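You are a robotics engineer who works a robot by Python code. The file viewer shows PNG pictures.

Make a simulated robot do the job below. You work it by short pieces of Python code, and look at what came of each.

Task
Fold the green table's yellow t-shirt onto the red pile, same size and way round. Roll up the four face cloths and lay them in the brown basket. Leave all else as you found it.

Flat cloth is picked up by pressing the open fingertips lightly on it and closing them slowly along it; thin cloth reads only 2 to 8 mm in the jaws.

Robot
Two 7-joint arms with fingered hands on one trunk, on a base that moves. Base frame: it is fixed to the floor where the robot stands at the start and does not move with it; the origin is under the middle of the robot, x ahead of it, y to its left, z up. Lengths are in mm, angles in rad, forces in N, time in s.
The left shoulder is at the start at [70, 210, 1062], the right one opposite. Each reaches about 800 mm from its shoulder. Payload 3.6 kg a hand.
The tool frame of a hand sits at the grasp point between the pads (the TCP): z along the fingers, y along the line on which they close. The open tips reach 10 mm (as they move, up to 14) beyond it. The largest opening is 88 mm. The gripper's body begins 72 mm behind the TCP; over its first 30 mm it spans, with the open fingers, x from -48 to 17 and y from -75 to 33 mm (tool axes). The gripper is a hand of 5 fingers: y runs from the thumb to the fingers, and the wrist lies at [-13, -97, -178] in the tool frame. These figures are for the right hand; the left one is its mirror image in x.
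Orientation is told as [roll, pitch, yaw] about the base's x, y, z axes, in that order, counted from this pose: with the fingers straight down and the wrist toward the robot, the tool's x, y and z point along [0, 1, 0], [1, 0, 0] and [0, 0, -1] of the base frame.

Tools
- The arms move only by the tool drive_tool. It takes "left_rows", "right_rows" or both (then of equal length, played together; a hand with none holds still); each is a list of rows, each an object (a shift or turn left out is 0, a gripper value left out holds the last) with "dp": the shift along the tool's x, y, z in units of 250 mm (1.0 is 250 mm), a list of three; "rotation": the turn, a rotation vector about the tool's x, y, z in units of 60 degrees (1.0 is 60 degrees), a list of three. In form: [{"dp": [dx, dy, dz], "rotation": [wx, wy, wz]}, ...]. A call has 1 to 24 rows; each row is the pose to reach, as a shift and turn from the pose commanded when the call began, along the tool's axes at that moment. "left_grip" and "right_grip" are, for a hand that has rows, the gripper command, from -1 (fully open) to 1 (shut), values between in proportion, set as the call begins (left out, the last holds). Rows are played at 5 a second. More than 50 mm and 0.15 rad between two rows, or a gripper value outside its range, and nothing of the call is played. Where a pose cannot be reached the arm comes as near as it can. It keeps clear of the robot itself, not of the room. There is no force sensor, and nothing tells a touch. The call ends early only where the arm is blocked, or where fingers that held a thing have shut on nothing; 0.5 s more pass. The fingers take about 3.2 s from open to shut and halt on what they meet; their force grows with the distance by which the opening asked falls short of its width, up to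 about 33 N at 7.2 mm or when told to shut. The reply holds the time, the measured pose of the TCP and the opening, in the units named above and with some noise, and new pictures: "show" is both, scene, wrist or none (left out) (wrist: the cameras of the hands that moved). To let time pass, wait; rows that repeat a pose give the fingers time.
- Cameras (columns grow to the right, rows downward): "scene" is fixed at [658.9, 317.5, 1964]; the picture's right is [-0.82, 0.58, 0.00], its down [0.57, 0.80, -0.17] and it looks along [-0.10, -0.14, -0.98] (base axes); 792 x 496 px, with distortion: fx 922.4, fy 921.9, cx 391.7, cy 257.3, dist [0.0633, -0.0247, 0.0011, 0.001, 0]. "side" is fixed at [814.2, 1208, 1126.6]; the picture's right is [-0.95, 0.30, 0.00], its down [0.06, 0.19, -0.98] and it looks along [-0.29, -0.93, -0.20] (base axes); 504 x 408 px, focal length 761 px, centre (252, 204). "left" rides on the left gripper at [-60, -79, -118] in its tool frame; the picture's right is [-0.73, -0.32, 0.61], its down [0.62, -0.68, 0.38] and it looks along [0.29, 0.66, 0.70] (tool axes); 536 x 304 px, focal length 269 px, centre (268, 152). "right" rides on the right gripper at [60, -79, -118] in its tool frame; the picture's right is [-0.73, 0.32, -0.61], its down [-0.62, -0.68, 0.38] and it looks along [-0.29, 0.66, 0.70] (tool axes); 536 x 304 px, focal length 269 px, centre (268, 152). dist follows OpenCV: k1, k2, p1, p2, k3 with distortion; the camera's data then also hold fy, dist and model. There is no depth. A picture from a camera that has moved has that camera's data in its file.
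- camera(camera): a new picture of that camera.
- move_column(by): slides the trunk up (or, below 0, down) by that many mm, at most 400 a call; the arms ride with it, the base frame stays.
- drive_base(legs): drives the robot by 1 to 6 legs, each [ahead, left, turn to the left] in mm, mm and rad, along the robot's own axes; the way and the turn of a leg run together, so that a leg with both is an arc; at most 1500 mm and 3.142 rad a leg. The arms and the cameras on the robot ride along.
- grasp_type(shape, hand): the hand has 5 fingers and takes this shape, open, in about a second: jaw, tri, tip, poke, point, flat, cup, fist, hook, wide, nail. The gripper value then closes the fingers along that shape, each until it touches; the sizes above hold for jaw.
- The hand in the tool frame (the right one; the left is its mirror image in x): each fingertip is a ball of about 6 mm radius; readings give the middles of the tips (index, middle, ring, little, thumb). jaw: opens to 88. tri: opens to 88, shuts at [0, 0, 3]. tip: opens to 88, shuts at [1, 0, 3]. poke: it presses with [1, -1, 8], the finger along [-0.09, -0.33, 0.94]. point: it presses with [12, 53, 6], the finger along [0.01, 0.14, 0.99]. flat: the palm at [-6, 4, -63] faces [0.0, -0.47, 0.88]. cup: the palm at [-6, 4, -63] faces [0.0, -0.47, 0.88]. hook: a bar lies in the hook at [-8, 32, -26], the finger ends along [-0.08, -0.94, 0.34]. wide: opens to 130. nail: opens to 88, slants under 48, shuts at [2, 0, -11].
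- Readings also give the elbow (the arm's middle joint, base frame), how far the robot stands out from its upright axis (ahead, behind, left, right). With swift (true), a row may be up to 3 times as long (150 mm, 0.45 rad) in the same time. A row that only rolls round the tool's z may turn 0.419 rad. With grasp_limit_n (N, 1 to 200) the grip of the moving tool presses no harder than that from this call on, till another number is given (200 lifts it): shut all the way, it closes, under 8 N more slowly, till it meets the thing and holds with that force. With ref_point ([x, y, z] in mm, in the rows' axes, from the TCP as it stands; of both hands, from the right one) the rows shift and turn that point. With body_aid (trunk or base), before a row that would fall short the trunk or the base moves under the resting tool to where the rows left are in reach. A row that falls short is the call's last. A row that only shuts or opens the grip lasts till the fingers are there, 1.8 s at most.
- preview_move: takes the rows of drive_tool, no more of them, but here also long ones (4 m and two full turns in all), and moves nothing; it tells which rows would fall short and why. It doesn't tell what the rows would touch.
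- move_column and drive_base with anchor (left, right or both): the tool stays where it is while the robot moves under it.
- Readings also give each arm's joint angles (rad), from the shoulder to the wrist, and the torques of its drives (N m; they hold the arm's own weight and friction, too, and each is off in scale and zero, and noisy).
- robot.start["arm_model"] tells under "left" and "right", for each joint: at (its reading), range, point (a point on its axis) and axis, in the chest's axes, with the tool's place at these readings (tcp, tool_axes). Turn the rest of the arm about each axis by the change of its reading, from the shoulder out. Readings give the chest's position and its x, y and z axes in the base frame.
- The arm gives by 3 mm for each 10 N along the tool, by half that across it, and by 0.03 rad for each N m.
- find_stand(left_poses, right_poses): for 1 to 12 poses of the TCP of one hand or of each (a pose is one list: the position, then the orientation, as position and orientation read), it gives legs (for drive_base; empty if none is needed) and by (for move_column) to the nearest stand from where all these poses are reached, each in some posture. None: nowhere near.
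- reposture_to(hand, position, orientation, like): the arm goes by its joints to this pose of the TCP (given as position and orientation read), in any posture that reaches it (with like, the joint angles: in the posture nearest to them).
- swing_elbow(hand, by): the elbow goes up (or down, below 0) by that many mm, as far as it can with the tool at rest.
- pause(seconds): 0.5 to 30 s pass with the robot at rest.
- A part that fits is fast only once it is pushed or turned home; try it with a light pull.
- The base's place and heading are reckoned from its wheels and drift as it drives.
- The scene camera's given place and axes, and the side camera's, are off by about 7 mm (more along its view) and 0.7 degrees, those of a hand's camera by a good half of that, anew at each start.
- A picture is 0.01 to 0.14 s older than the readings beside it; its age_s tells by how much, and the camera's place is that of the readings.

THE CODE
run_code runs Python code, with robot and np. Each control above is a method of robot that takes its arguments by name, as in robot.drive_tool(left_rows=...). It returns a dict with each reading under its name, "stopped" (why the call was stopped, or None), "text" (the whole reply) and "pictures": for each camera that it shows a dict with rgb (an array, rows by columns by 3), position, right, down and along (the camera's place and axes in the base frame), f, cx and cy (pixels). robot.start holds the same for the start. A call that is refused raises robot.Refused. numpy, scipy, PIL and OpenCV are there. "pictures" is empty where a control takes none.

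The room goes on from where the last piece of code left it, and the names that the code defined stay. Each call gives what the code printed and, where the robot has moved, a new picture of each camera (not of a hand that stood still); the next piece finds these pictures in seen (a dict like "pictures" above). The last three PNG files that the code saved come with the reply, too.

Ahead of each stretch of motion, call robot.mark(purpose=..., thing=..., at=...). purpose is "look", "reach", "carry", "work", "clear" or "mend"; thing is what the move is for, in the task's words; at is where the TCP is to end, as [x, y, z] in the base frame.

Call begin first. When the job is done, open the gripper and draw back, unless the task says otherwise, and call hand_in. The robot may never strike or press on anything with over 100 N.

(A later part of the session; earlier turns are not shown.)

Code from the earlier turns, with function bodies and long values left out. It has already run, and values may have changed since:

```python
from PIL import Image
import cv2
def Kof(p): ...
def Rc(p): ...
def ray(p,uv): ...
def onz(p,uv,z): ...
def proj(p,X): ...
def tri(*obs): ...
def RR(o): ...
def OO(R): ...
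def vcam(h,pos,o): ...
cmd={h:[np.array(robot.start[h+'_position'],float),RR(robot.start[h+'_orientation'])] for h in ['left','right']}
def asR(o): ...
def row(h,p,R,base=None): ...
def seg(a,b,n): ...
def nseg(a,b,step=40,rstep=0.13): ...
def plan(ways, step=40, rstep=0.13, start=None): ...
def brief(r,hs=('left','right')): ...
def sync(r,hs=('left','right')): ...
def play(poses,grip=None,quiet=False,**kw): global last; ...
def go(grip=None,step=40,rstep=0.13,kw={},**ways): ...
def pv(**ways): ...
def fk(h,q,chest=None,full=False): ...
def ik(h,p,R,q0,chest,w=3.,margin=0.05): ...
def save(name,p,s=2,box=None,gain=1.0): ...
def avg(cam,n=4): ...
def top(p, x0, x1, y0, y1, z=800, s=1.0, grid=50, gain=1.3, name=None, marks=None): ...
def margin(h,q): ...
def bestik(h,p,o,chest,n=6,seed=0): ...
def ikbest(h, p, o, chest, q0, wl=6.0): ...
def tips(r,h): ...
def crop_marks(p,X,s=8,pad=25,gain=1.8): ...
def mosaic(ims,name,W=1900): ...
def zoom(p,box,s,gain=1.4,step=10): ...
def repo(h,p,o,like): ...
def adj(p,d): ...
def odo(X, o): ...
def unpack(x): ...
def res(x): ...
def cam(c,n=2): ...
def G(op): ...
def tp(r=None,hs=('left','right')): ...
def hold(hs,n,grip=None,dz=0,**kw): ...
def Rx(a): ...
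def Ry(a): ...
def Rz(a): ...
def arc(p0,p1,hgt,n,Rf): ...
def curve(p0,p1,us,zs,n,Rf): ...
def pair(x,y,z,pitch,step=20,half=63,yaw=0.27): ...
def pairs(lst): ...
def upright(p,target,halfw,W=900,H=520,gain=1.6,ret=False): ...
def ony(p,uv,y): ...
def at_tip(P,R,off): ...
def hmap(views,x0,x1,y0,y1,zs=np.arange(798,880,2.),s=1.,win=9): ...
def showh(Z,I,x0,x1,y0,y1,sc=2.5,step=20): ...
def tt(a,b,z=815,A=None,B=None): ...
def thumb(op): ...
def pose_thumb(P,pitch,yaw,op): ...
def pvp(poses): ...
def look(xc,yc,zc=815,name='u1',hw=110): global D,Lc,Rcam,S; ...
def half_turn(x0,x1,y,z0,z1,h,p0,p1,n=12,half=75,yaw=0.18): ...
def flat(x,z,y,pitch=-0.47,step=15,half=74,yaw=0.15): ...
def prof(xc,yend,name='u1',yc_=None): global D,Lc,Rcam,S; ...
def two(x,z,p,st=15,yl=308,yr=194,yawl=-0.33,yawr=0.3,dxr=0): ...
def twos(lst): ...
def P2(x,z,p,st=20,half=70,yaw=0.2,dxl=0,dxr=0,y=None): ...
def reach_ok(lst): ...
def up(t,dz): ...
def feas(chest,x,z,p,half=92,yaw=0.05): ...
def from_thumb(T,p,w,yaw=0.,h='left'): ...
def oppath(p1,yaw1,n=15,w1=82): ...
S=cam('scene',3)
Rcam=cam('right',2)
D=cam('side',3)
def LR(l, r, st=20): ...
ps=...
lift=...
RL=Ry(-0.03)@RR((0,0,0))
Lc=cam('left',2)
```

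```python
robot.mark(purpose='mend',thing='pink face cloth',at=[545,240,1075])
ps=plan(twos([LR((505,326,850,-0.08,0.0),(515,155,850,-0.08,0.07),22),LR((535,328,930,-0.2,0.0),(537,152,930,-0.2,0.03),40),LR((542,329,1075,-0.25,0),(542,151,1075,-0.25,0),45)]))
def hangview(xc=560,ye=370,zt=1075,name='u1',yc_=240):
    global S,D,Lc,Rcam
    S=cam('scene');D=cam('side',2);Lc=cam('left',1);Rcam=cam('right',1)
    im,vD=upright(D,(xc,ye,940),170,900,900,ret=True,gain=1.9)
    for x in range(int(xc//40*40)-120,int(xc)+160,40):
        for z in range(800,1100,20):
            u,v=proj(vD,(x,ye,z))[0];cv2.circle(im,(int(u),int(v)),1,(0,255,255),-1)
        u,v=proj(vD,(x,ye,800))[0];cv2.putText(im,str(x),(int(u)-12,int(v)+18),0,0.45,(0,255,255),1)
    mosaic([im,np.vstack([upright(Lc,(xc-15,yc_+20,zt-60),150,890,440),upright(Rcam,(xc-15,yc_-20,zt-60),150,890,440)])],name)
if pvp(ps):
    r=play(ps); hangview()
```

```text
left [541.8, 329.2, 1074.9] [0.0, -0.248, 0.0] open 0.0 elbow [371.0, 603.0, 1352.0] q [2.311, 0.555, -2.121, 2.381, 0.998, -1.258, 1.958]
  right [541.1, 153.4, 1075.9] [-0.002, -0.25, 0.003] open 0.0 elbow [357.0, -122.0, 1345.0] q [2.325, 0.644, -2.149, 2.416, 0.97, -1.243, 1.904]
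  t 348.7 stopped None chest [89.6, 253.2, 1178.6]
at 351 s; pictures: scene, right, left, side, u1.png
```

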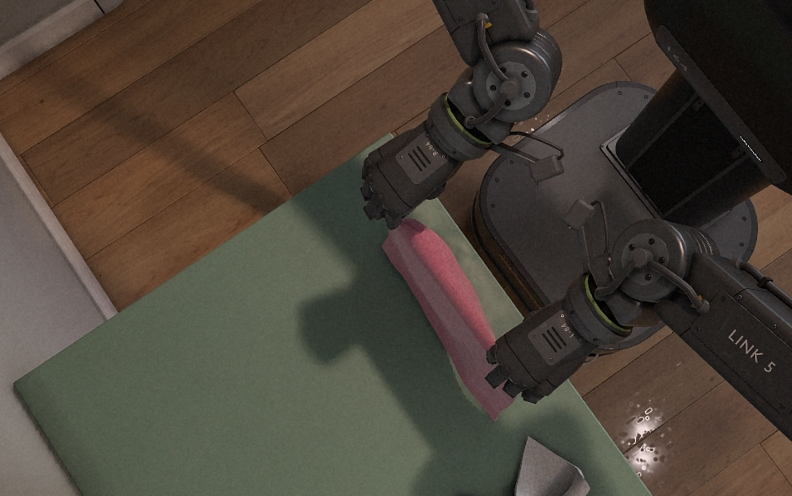

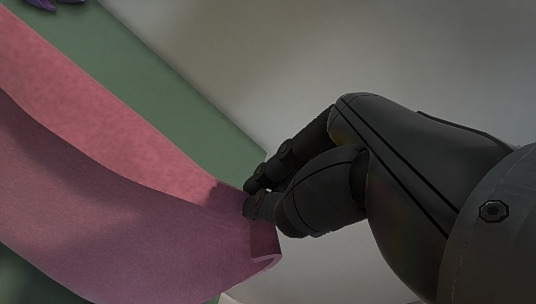

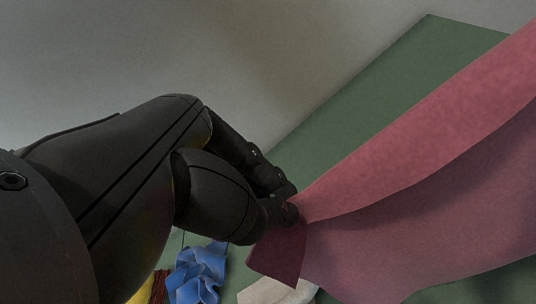

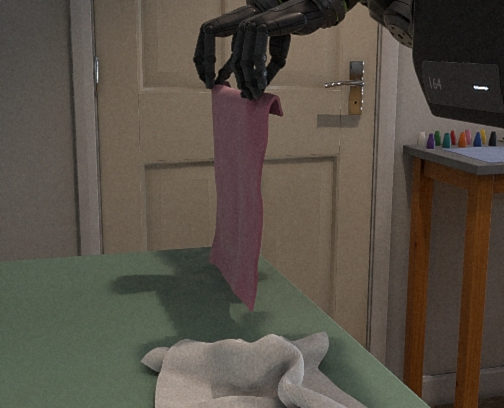

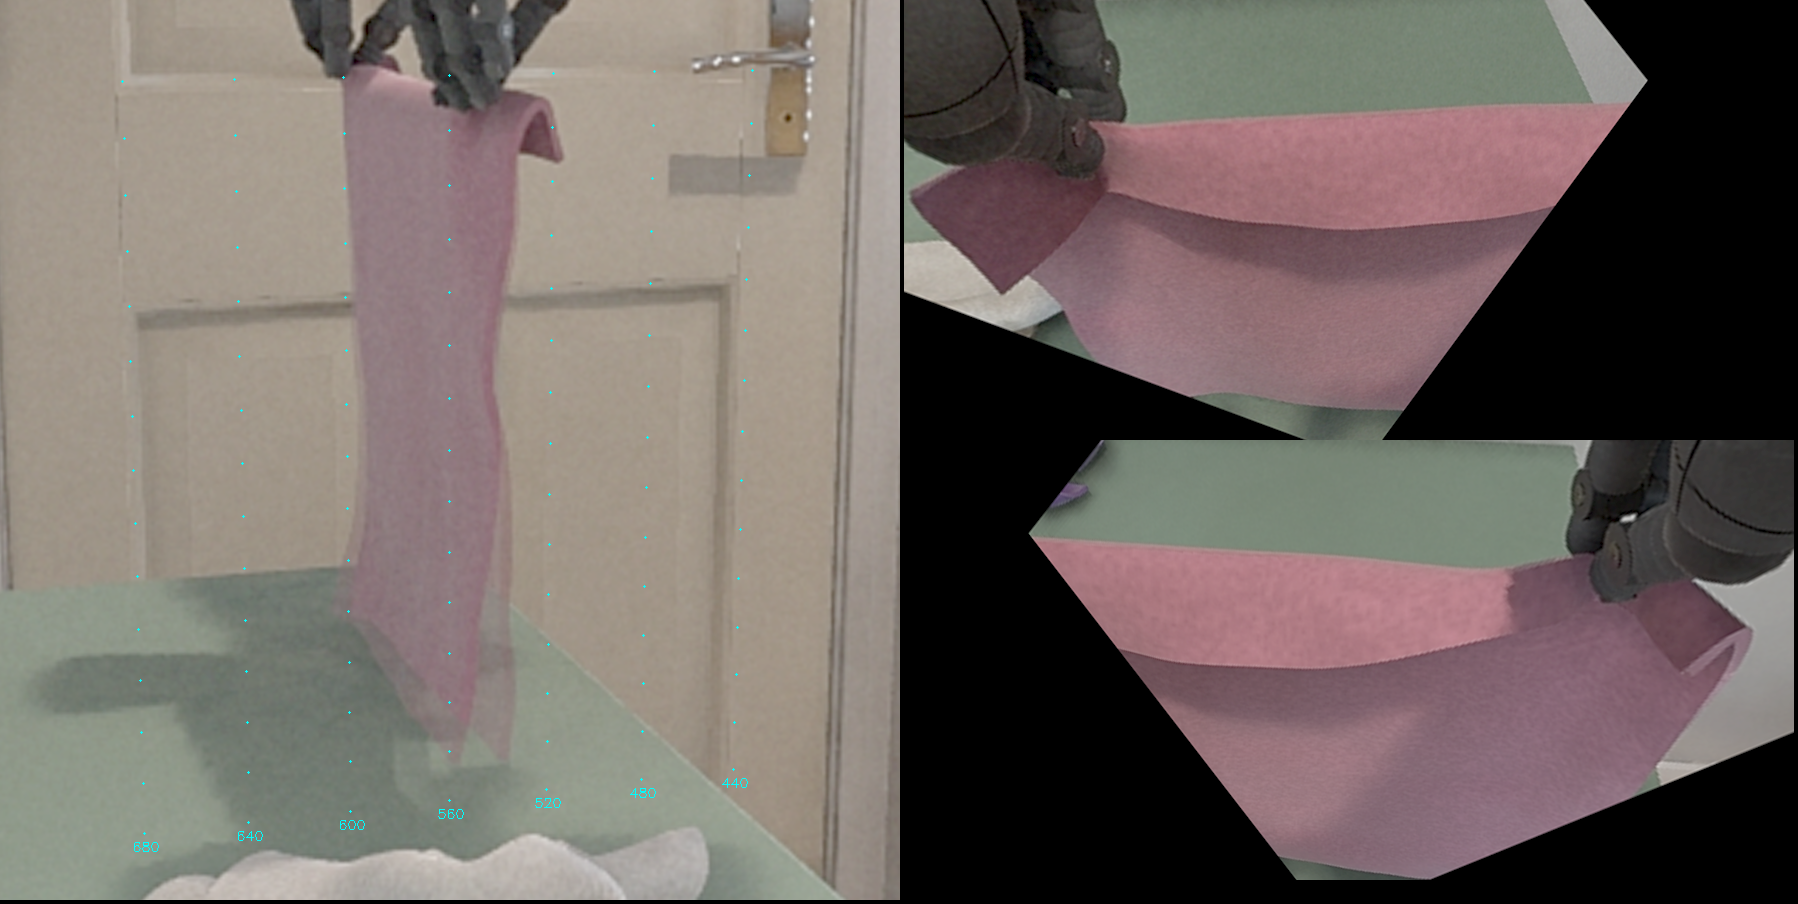

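```python
robot.mark(purpose='mend',thing='pink face cloth',at=[803,240,820])
k=dict(half=89,yaw=0.0)
ps=plan(twos([P2(548,1055,-0.25,22,**k),P2(590,1040,-0.25,24,**k),P2(745,880,-0.22,32,**k),P2(790,836,-0.2,22,**k),P2(803,820,-0.2,12,**k)]))
if pvp(ps):
    r=play(ps)
    robot.mark(purpose='reach',thing='pink face cloth',at=[615,240,875])
    ps=plan(twos([P2(803,824,-0.2,1.5,**k),P2(795,856,-0.2,16,**k),P2(740,885,-0.12,32,**k),P2(625,880,0,40,half=92,yaw=0)]))
    r=play(ps,{'left':G(28),'right':G(28)})
    S=cam('scene',3);Lc=cam('left',2);Rcam=cam('right',2)
    mosaic([top(S,510,860,80,400,805,2),top(Lc,510,860,80,400,805,1.9,gain=1.7),top(Rcam,510,860,80,400,805,1.9,gain=1.7)],'u1')
```

```text
left [804.2, 328.8, 819.9] [0.0, -0.197, -0.002] open 0.0 elbow [458.0, 490.0, 1113.0] q [1.4, 0.173, -2.056, 0.899, 0.754, -0.62, 1.442]
  right [803.7, 152.6, 820.8] [0.0, -0.201, 0.0] open 0.0 elbow [457.0, -0.0, 1123.0] q [1.436, 0.216, -2.124, 0.946, 0.756, -0.579, 1.491]
  t 354.9 stopped None chest [91.9, 253.0, 1178.6]
  left [625.4, 332.0, 879.8] [0.003, 0.0, 0.002] open 29.2 elbow [438.0, 591.0, 1190.0] q [1.655, 0.511, -2.072, 1.859, 0.775, -1.079, 1.693]
  right [625.0, 148.8, 880.9] [-0.002, 0.002, 0.004] open 30.4 elbow [428.0, -103.0, 1197.0] q [1.688, 0.574, -2.112, 1.887, 0.77, -1.03, 1.672]
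  t 358.3 stopped None chest [91.3, 253.1, 1180.7]
at 358 s; pictures: scene, right, left, side, u1.png
```

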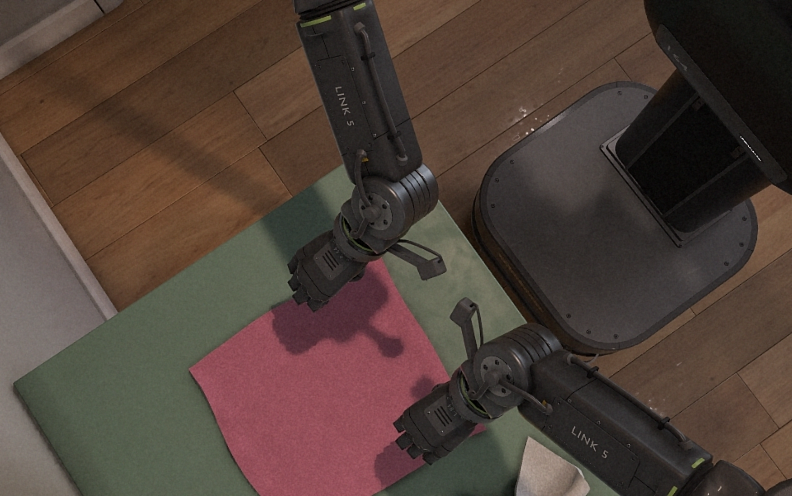

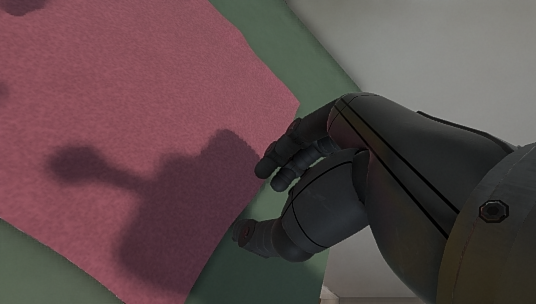

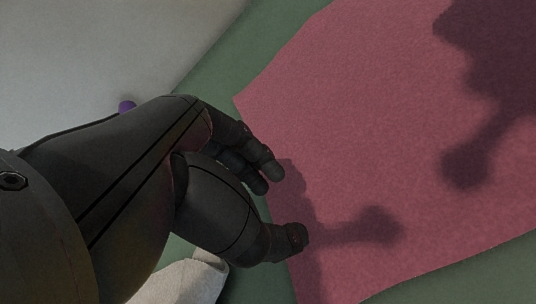

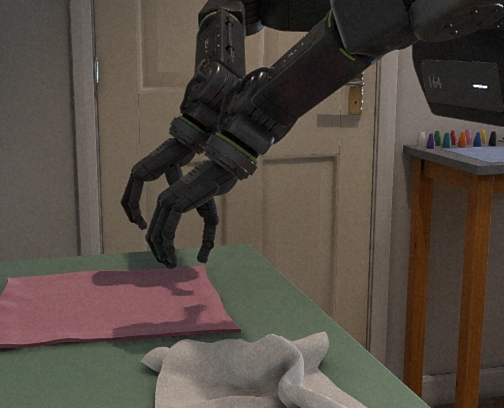

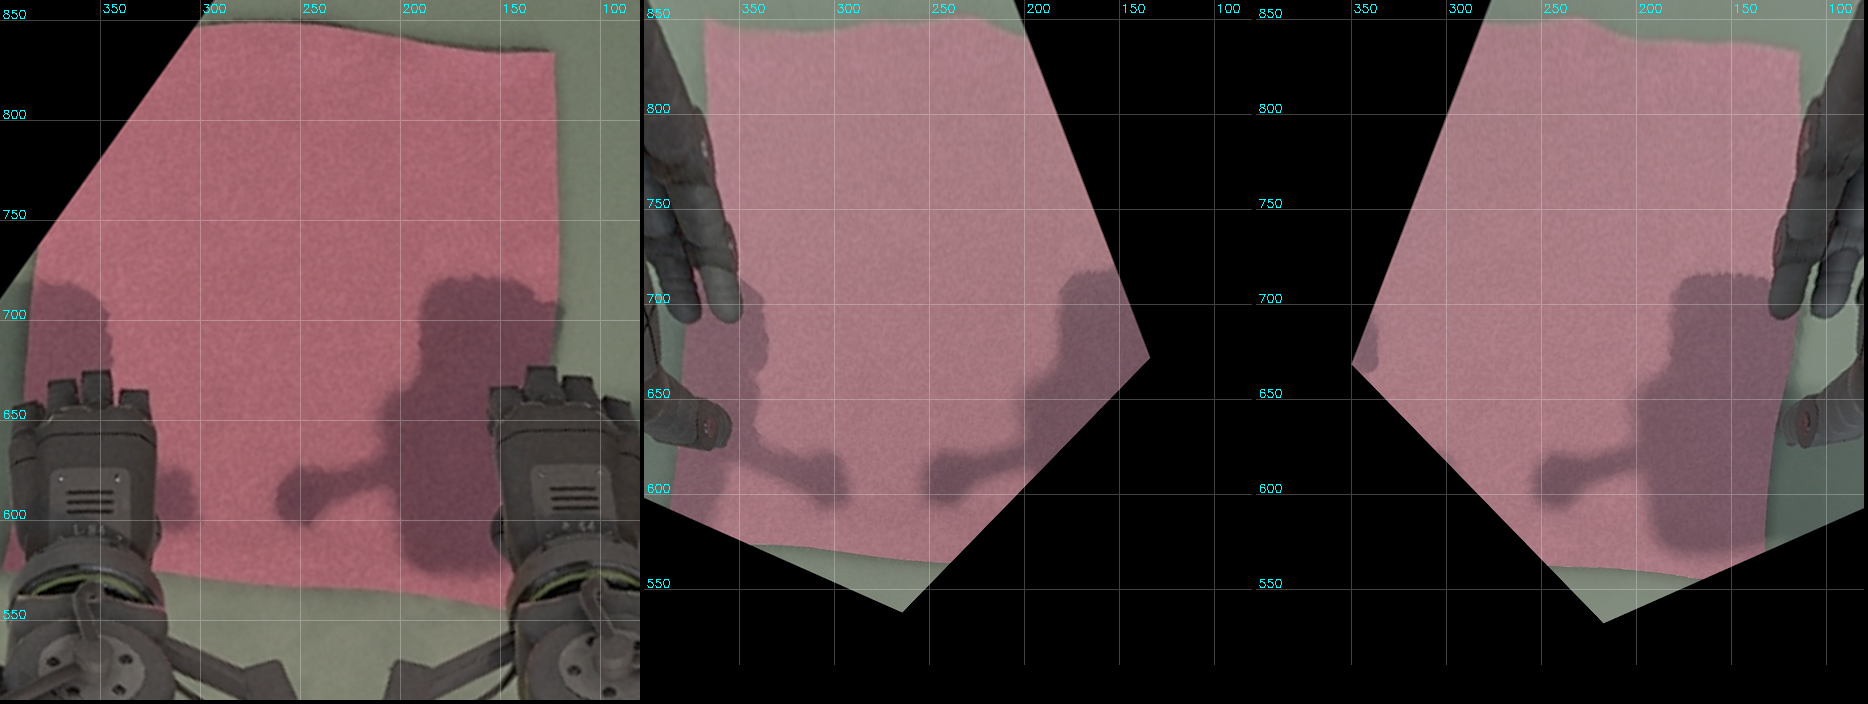

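```python
robot.mark(purpose='reach',thing='pink face cloth',at=[606,255,811])
def ridge(l,r,op=28,zs=(832,811.2),p=-0.02):
    ps=plan(twos([LR((l[0],l[1],zs[0],p,l[2]),(r[0],r[1],zs[0],p,r[2]),22),LR((l[0],l[1],zs[1],p,l[2]),(r[0],r[1],zs[1],p,r[2]),8)]))
    if not pvp(ps): return
    play(ps,{'left':G(op),'right':G(op)},quiet=True)
    r=hold(['left','right'],4,{'left':1,'right':1}); tp()
    return r
def pinchview(name='u1'):
    global Lc,Rcam,S
    Lc=cam('left',2);Rcam=cam('right',2)
    mosaic([upright(Lc,cmd['left'][0]-[0,20,0],90,890,440),upright(Rcam,cmd['right'][0]+[0,20,0],90,890,440)],name)
r=ridge((615,342,-0.09),(597,167,-0.05)); pinchview()
```

```text
left [614.6, 341.4, 813.9] [0.004, -0.023, -0.091] open 0.0 elbow [434.0, 596.0, 1148.0] q [1.515, 0.531, -2.126, 1.815, 0.553, -0.97, 1.724]
  right [596.1, 167.6, 813.7] [0.0, -0.019, -0.049] open 3.5 elbow [438.0, -80.0, 1148.0] q [1.517, 0.489, -2.14, 1.868, 0.564, -1.112, 1.888]
  t 362.7 stopped None chest [90.0, 253.2, 1178.8]
   left tool tips [[-5.4, 3.5, 3.3], [9.9, 2.2, 3.3], [23.2, -1.8, -0.6], [35.8, 0.5, -9.9], [0.1, -6.8, 3.4]] 
      z bottoms [804.7 804.7 808.6 818.  804.3] tq [10.55, 0.22, 2.87, -0.54, 0.02, -0.05, -0.08]
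   right tool tips [[5.9, 10.2, 3.6], [-4.9, 9.2, 2.6], [-22.9, 3.0, 1.2], [-36.9, 5.5, -9.3], [1.9, 0.6, -1.3]] 
      z bottoms [804.3 805.3 806.6 817.1 809. ] tq [11.06, 0.11, 3.71, 0.84, -0.09, -0.12, -0.05]
at 363 s; pictures: scene, right, left, side, u1.png
```

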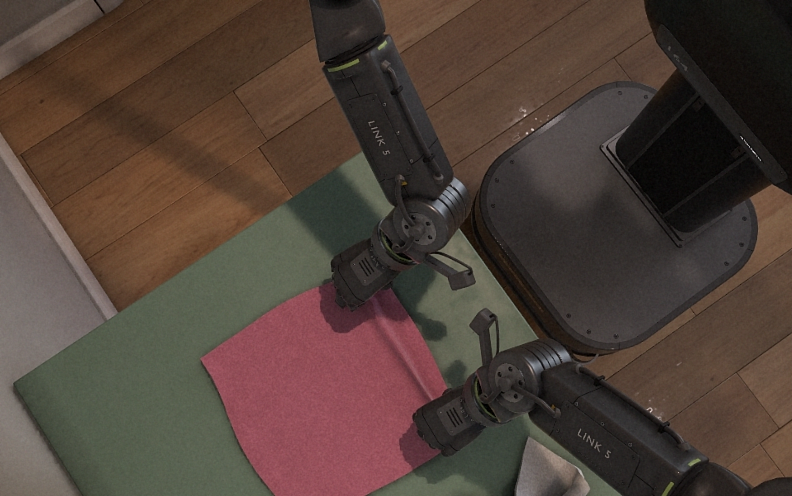

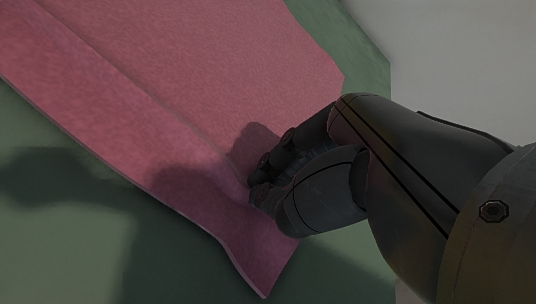

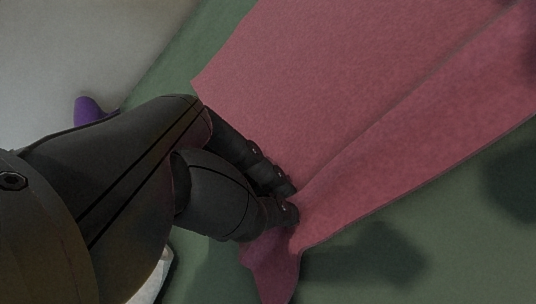

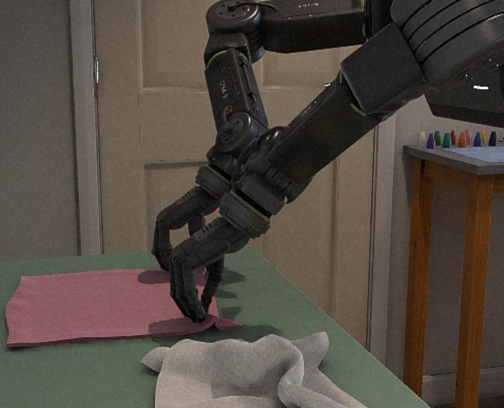

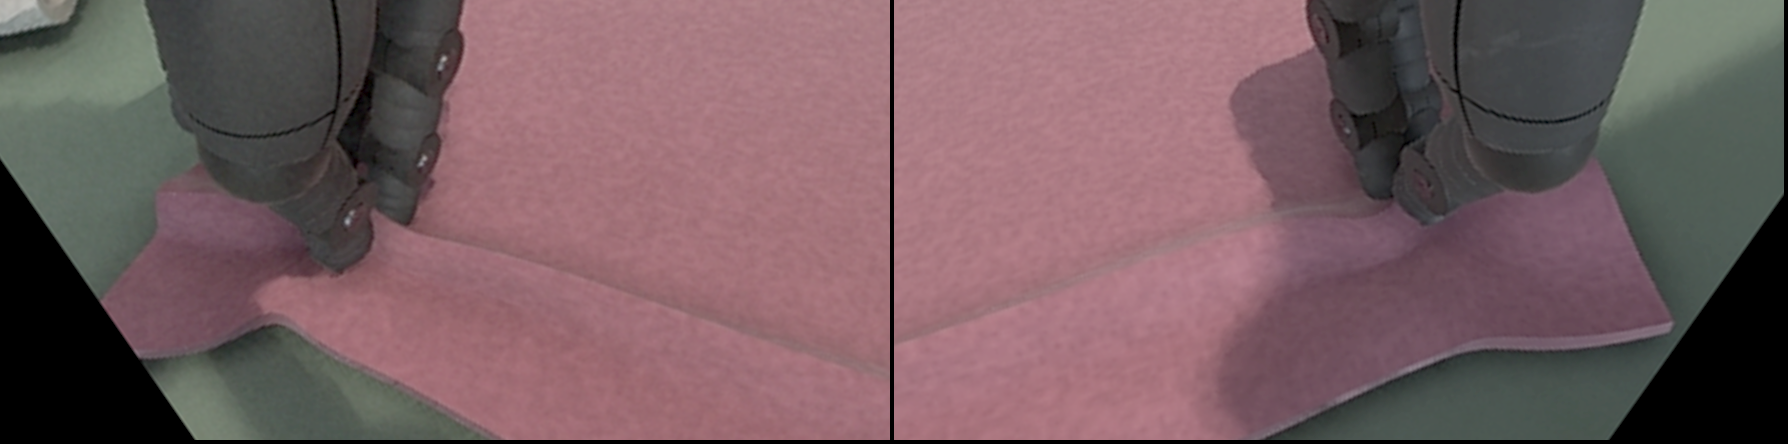

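```python
robot.mark(purpose='work',thing='pink face cloth',at=[542,245,1048])
r=play(plan(twos([LR((614,342,832,-0.05,-0.09),(597,167,832,-0.05,-0.05),11)])),quiet=True); tp(); pinchview()
```

```text
left tool tips [[-5.9, 4.2, 3.4], [9.9, 2.2, 3.3], [23.2, -1.8, -0.6], [35.8, 0.5, -9.9], [0.1, -6.8, 3.4]] 
      z bottoms [823.4 823.4 827.2 836.6 822.9] tq [12.93, 0.5, 4.72, -0.34, -0.35, -0.08, -0.09]
   right tool tips [[5.2, 6.1, 3.4], [-5.0, 7.9, 3.3], [-22.9, 3.0, 1.2], [-36.0, 3.4, -10.3], [0.8, -0.7, 0.2]] 
      z bottoms [824.1 824.3 826.1 837.6 827. ] tq [11.61, 0.04, 5.21, 0.73, -0.43, -0.31, -0.02]
at 364 s; pictures: scene, right, left, side, u1.png
```

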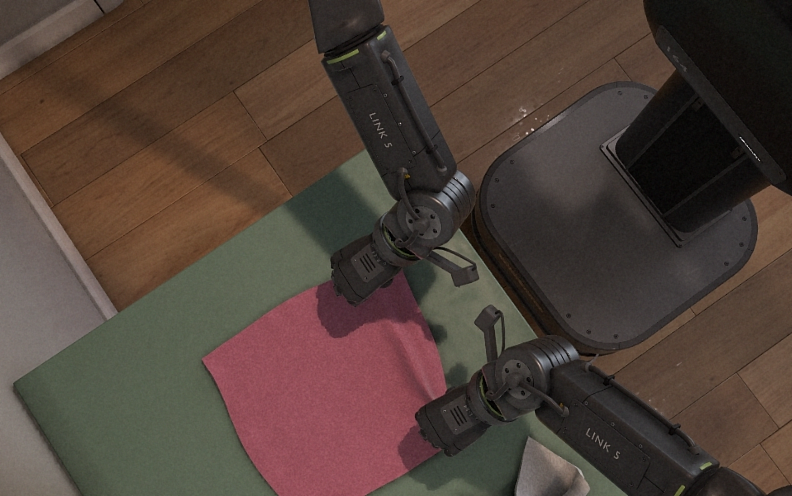

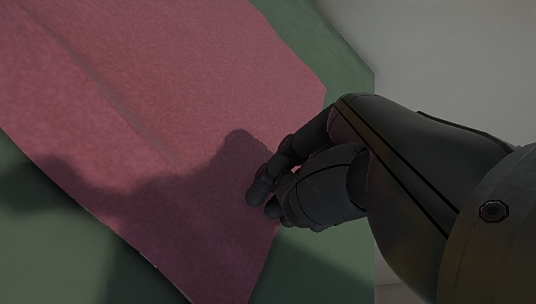

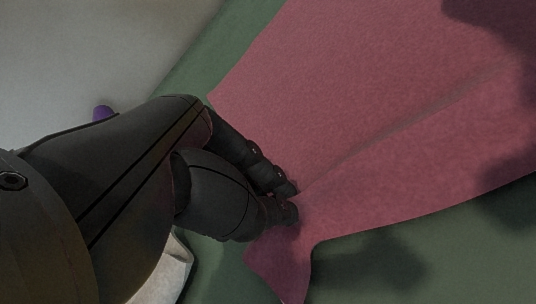

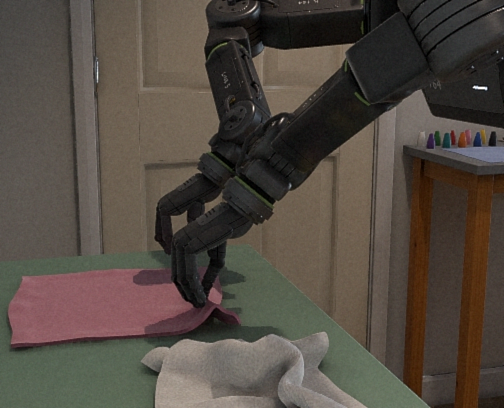

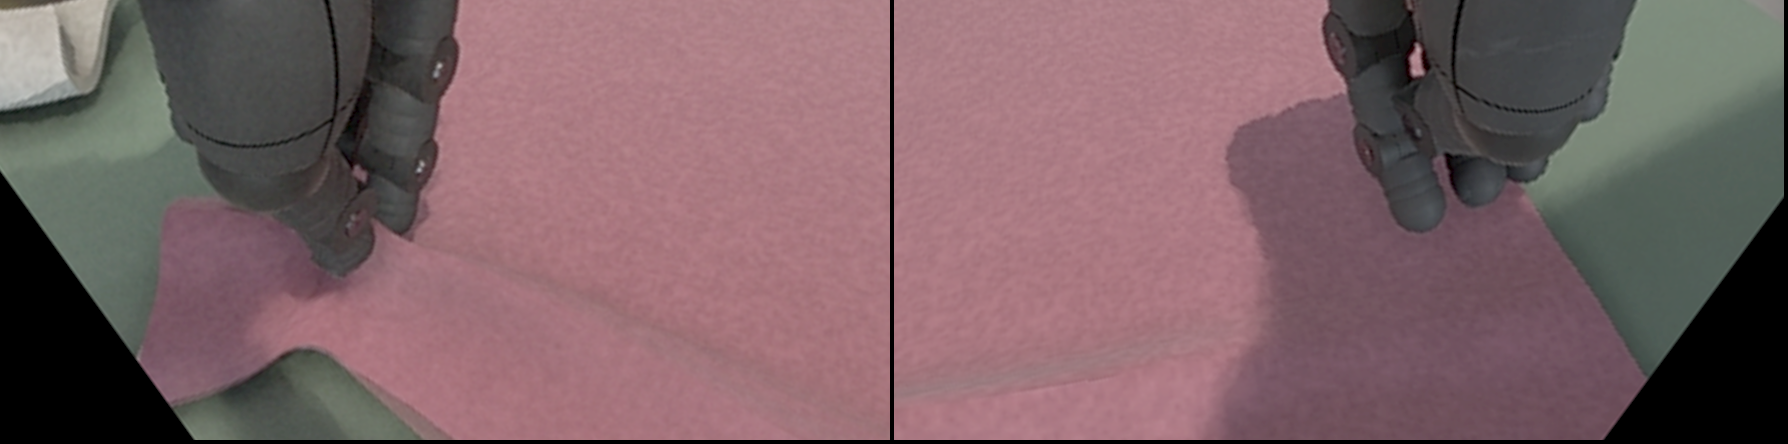

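```python
S=cam('scene',3)
mosaic([top(S,520,680,100,400,805,3),top(Rcam,520,680,100,400,805,3,gain=1.7)],'u1')
```

```text
at 364 s; pictures: u1.png
```

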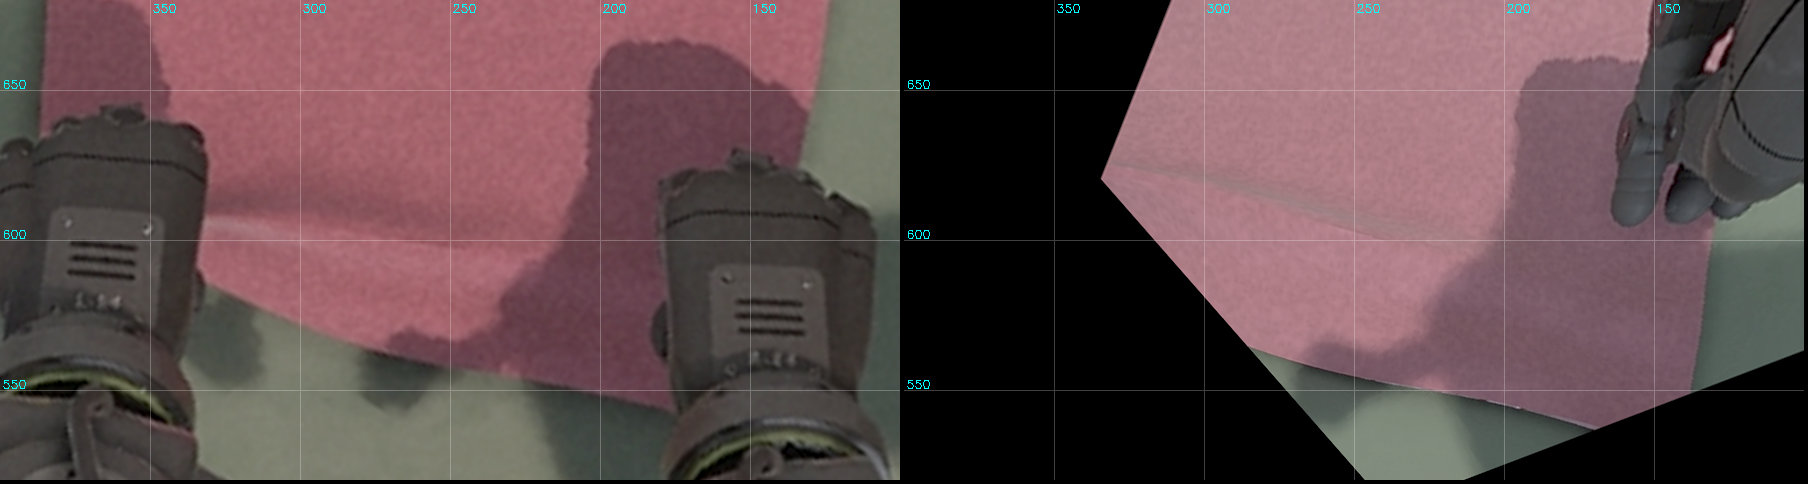

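```python
robot.mark(purpose='mend',thing='pink face cloth',at=[579,171,811])
Rr=Ry(-0.07)@RR((0,0,-0.1))
r=play(plan({'right':[((580,171,826),Rr,4),((579,171,811.3),Rr,6)]}),{'right':G(28)},quiet=True); tp(hs=['right'])
r=hold(['right'],4,{'right':1}); tp(hs=['right']); pinchview()
```

```text
right tool tips [[5.2, 19.8, 2.5], [-9.4, 20.2, 3.5], [-23.3, 21.0, 1.3], [-36.5, 22.4, -9.1], [0.0, -19.5, 1.3]] 
      z bottoms [806.4 805.4 807.6 818.  804.9] tq [10.2, -0.12, 4.08, 0.89, -0.28, 0.02, 0.04]
  right [578.5, 172.0, 813.9] [0.004, -0.07, -0.094] open 0.0 elbow [438.0, -78.0, 1140.0] q [1.489, 0.48, -2.14, 1.941, 0.482, -1.234, 1.998]
  t 368.8 stopped None chest [90.4, 253.5, 1178.8]
   right tool tips [[5.0, 4.2, 3.9], [-8.6, 1.3, 3.2], [-22.8, -2.1, 0.1], [-34.8, -1.0, -10.7], [0.3, -9.4, 3.0]] 
      z bottoms [804.3 804.8 807.6 818.4 804.3] tq [10.07, 1.14, 3.41, 0.85, -0.08, -0.17, -0.08]
at 369 s; pictures: scene, right, side, u1.png
```

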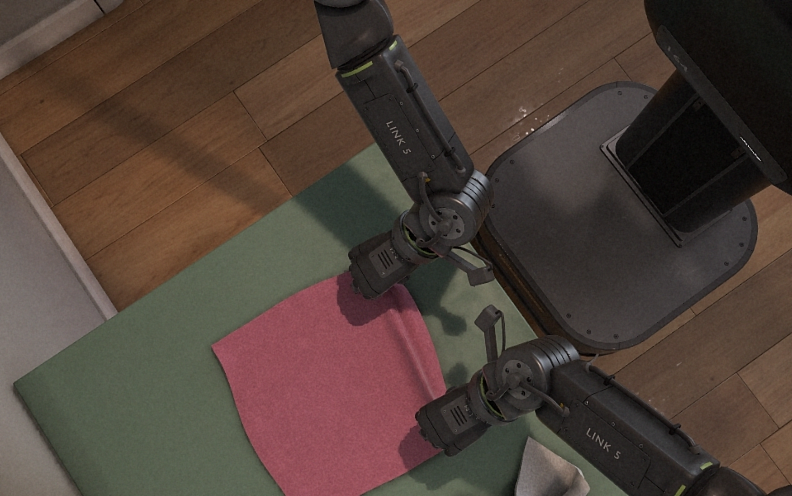

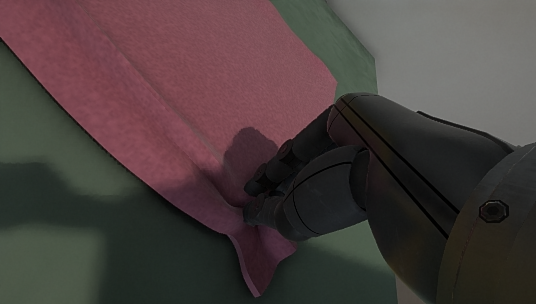

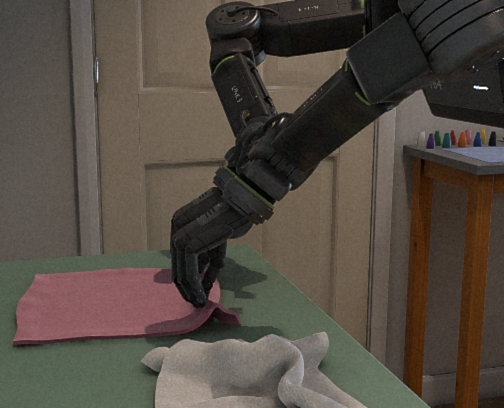

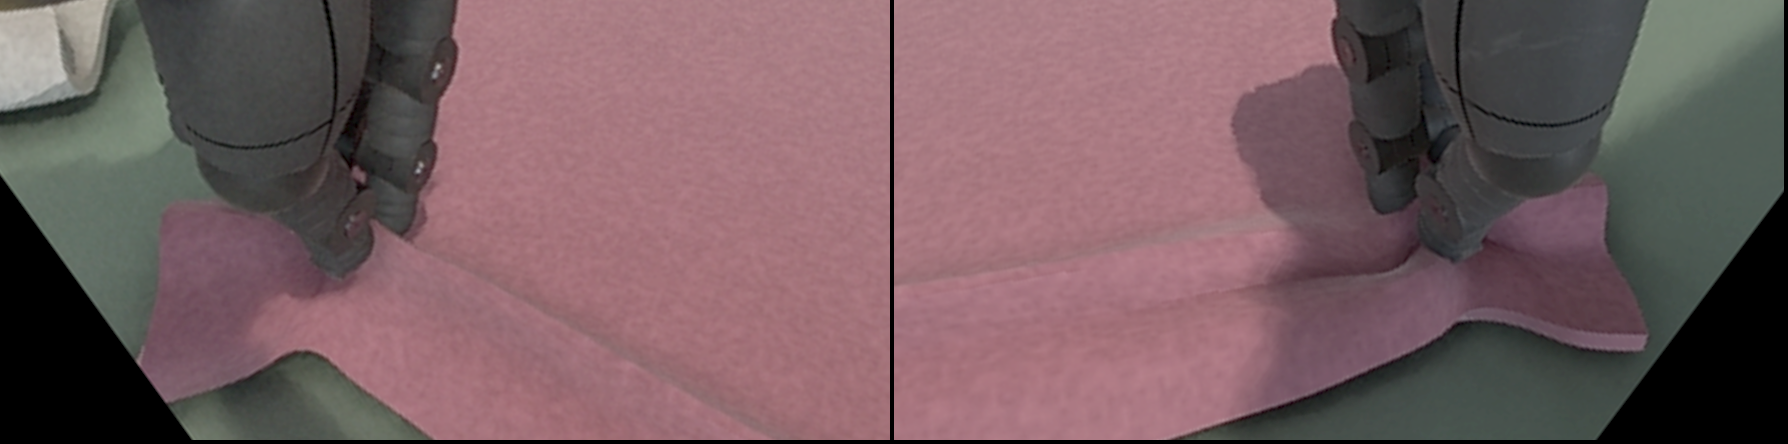

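```python
robot.mark(purpose='work',thing='pink face cloth',at=[542,250,1048])
yc=250
k=dict(half=87.5,yaw=0.0)
r=play(plan(twos([LR((606,341,850,-0.1,-0.06),(584,167.5,845,-0.1,-0.06),14)])),quiet=True); tp(); pinchview()
```

```text
left tool tips [[-5.9, 4.2, 3.4], [9.9, 2.2, 3.3], [23.2, -1.8, -0.6], [35.8, 0.5, -9.9], [0.1, -6.8, 3.4]] 
      z bottoms [841.4 841.4 845.  854.6 840.4] tq [13.69, 0.07, 4.55, 0.08, -0.39, -0.06, -0.02]
   right tool tips [[6.3, 3.9, 4.1], [-7.9, 1.9, 2.5], [-22.8, -2.1, 0.1], [-34.8, -1.0, -10.7], [-1.1, -8.1, 2.3]] 
      z bottoms [836.5 837.8 839.7 850.5 837. ] tq [12.24, 0.37, 5.45, 0.98, -0.41, -0.3, -0.04]
at 370 s; pictures: scene, right, left, side, u1.png
```

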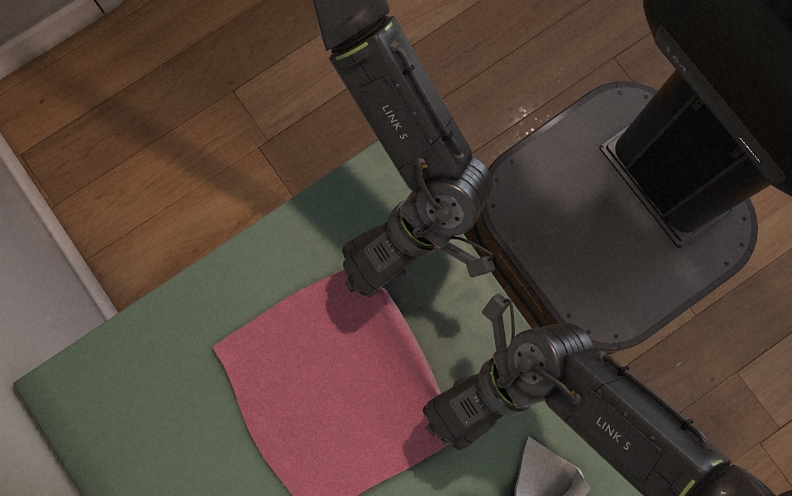

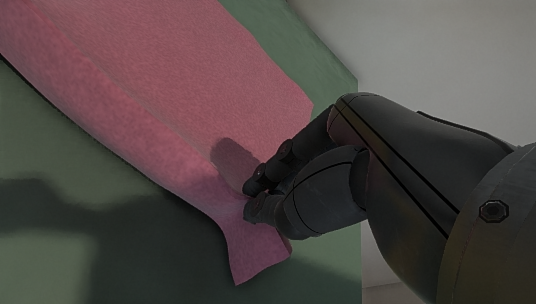

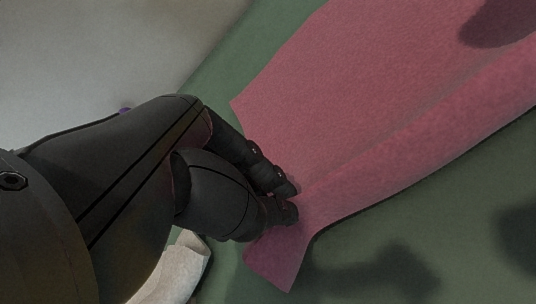

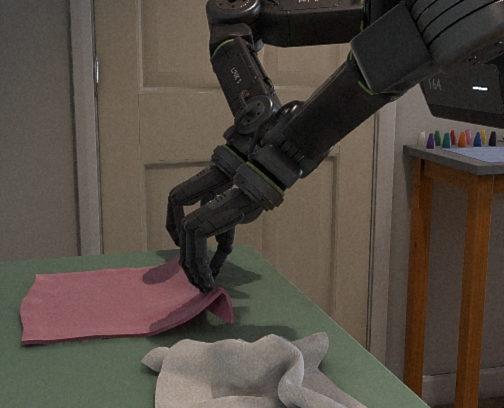

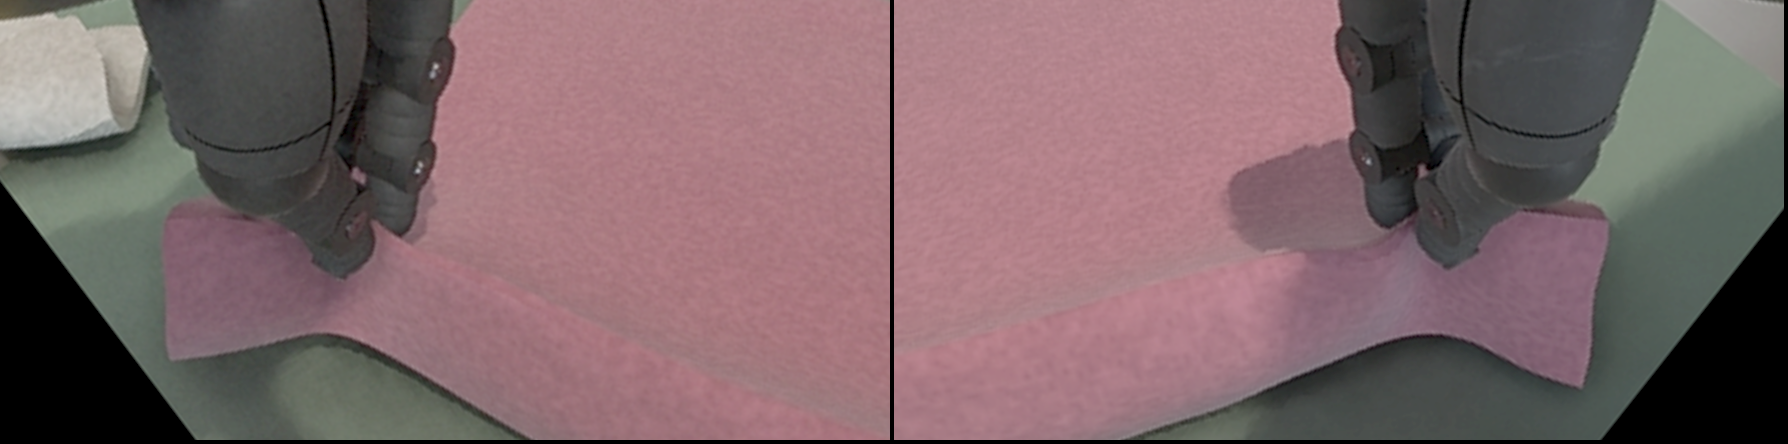

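```python
k=dict(half=87.5,yaw=0.0)
ps=plan(twos([P2(585,950,-0.22,40,**k),P2(535,1046,-0.27,40,**k)]))
if pvp(ps):
    r=play(ps); hangview(zt=1046,yc_=250,ye=380,name='u0')
    robot.mark(purpose='work',thing='pink face cloth',at=[768,250,821])
    ps=plan(twos([P2(538,1025,-0.27,22,**k),P2(578,1008,-0.26,22,**k),P2(712,868,-0.08,28,**k),P2(752,834,0.05,20,**k),P2(768,821,0.1,12,**k)]))
    if pvp(ps):
        r=play(ps); prof(730,380,yc_=250)
```

```text
left [535.1, 337.1, 1045.6] [0.0, -0.271, 0.0] open 0.0 elbow [381.0, 604.0, 1337.0] q [2.248, 0.555, -2.173, 2.445, 0.857, -1.306, 2.056]
  right [535.2, 163.1, 1046.6] [-0.003, -0.267, 0.007] open 0.0 elbow [377.0, -107.0, 1333.0] q [2.243, 0.585, -2.168, 2.449, 0.852, -1.3, 2.023]
  t 372.1 stopped None chest [91.3, 253.1, 1178.2]
  left [767.9, 336.9, 821.4] [0.0, 0.103, -0.003] open 0.0 elbow [461.0, 493.0, 1133.0] q [1.47, 0.182, -2.065, 0.888, 1.326, -0.735, 0.984]
  right [768.4, 163.0, 821.9] [0.0, 0.103, 0.002] open 0.0 elbow [460.0, 10.0, 1133.0] q [1.471, 0.188, -2.065, 0.89, 1.332, -0.73, 0.972]
  t 377.8 stopped None chest [92.3, 253.2, 1177.2]
at 378 s; pictures: scene, right, left, side, u0.png, u1.png
```

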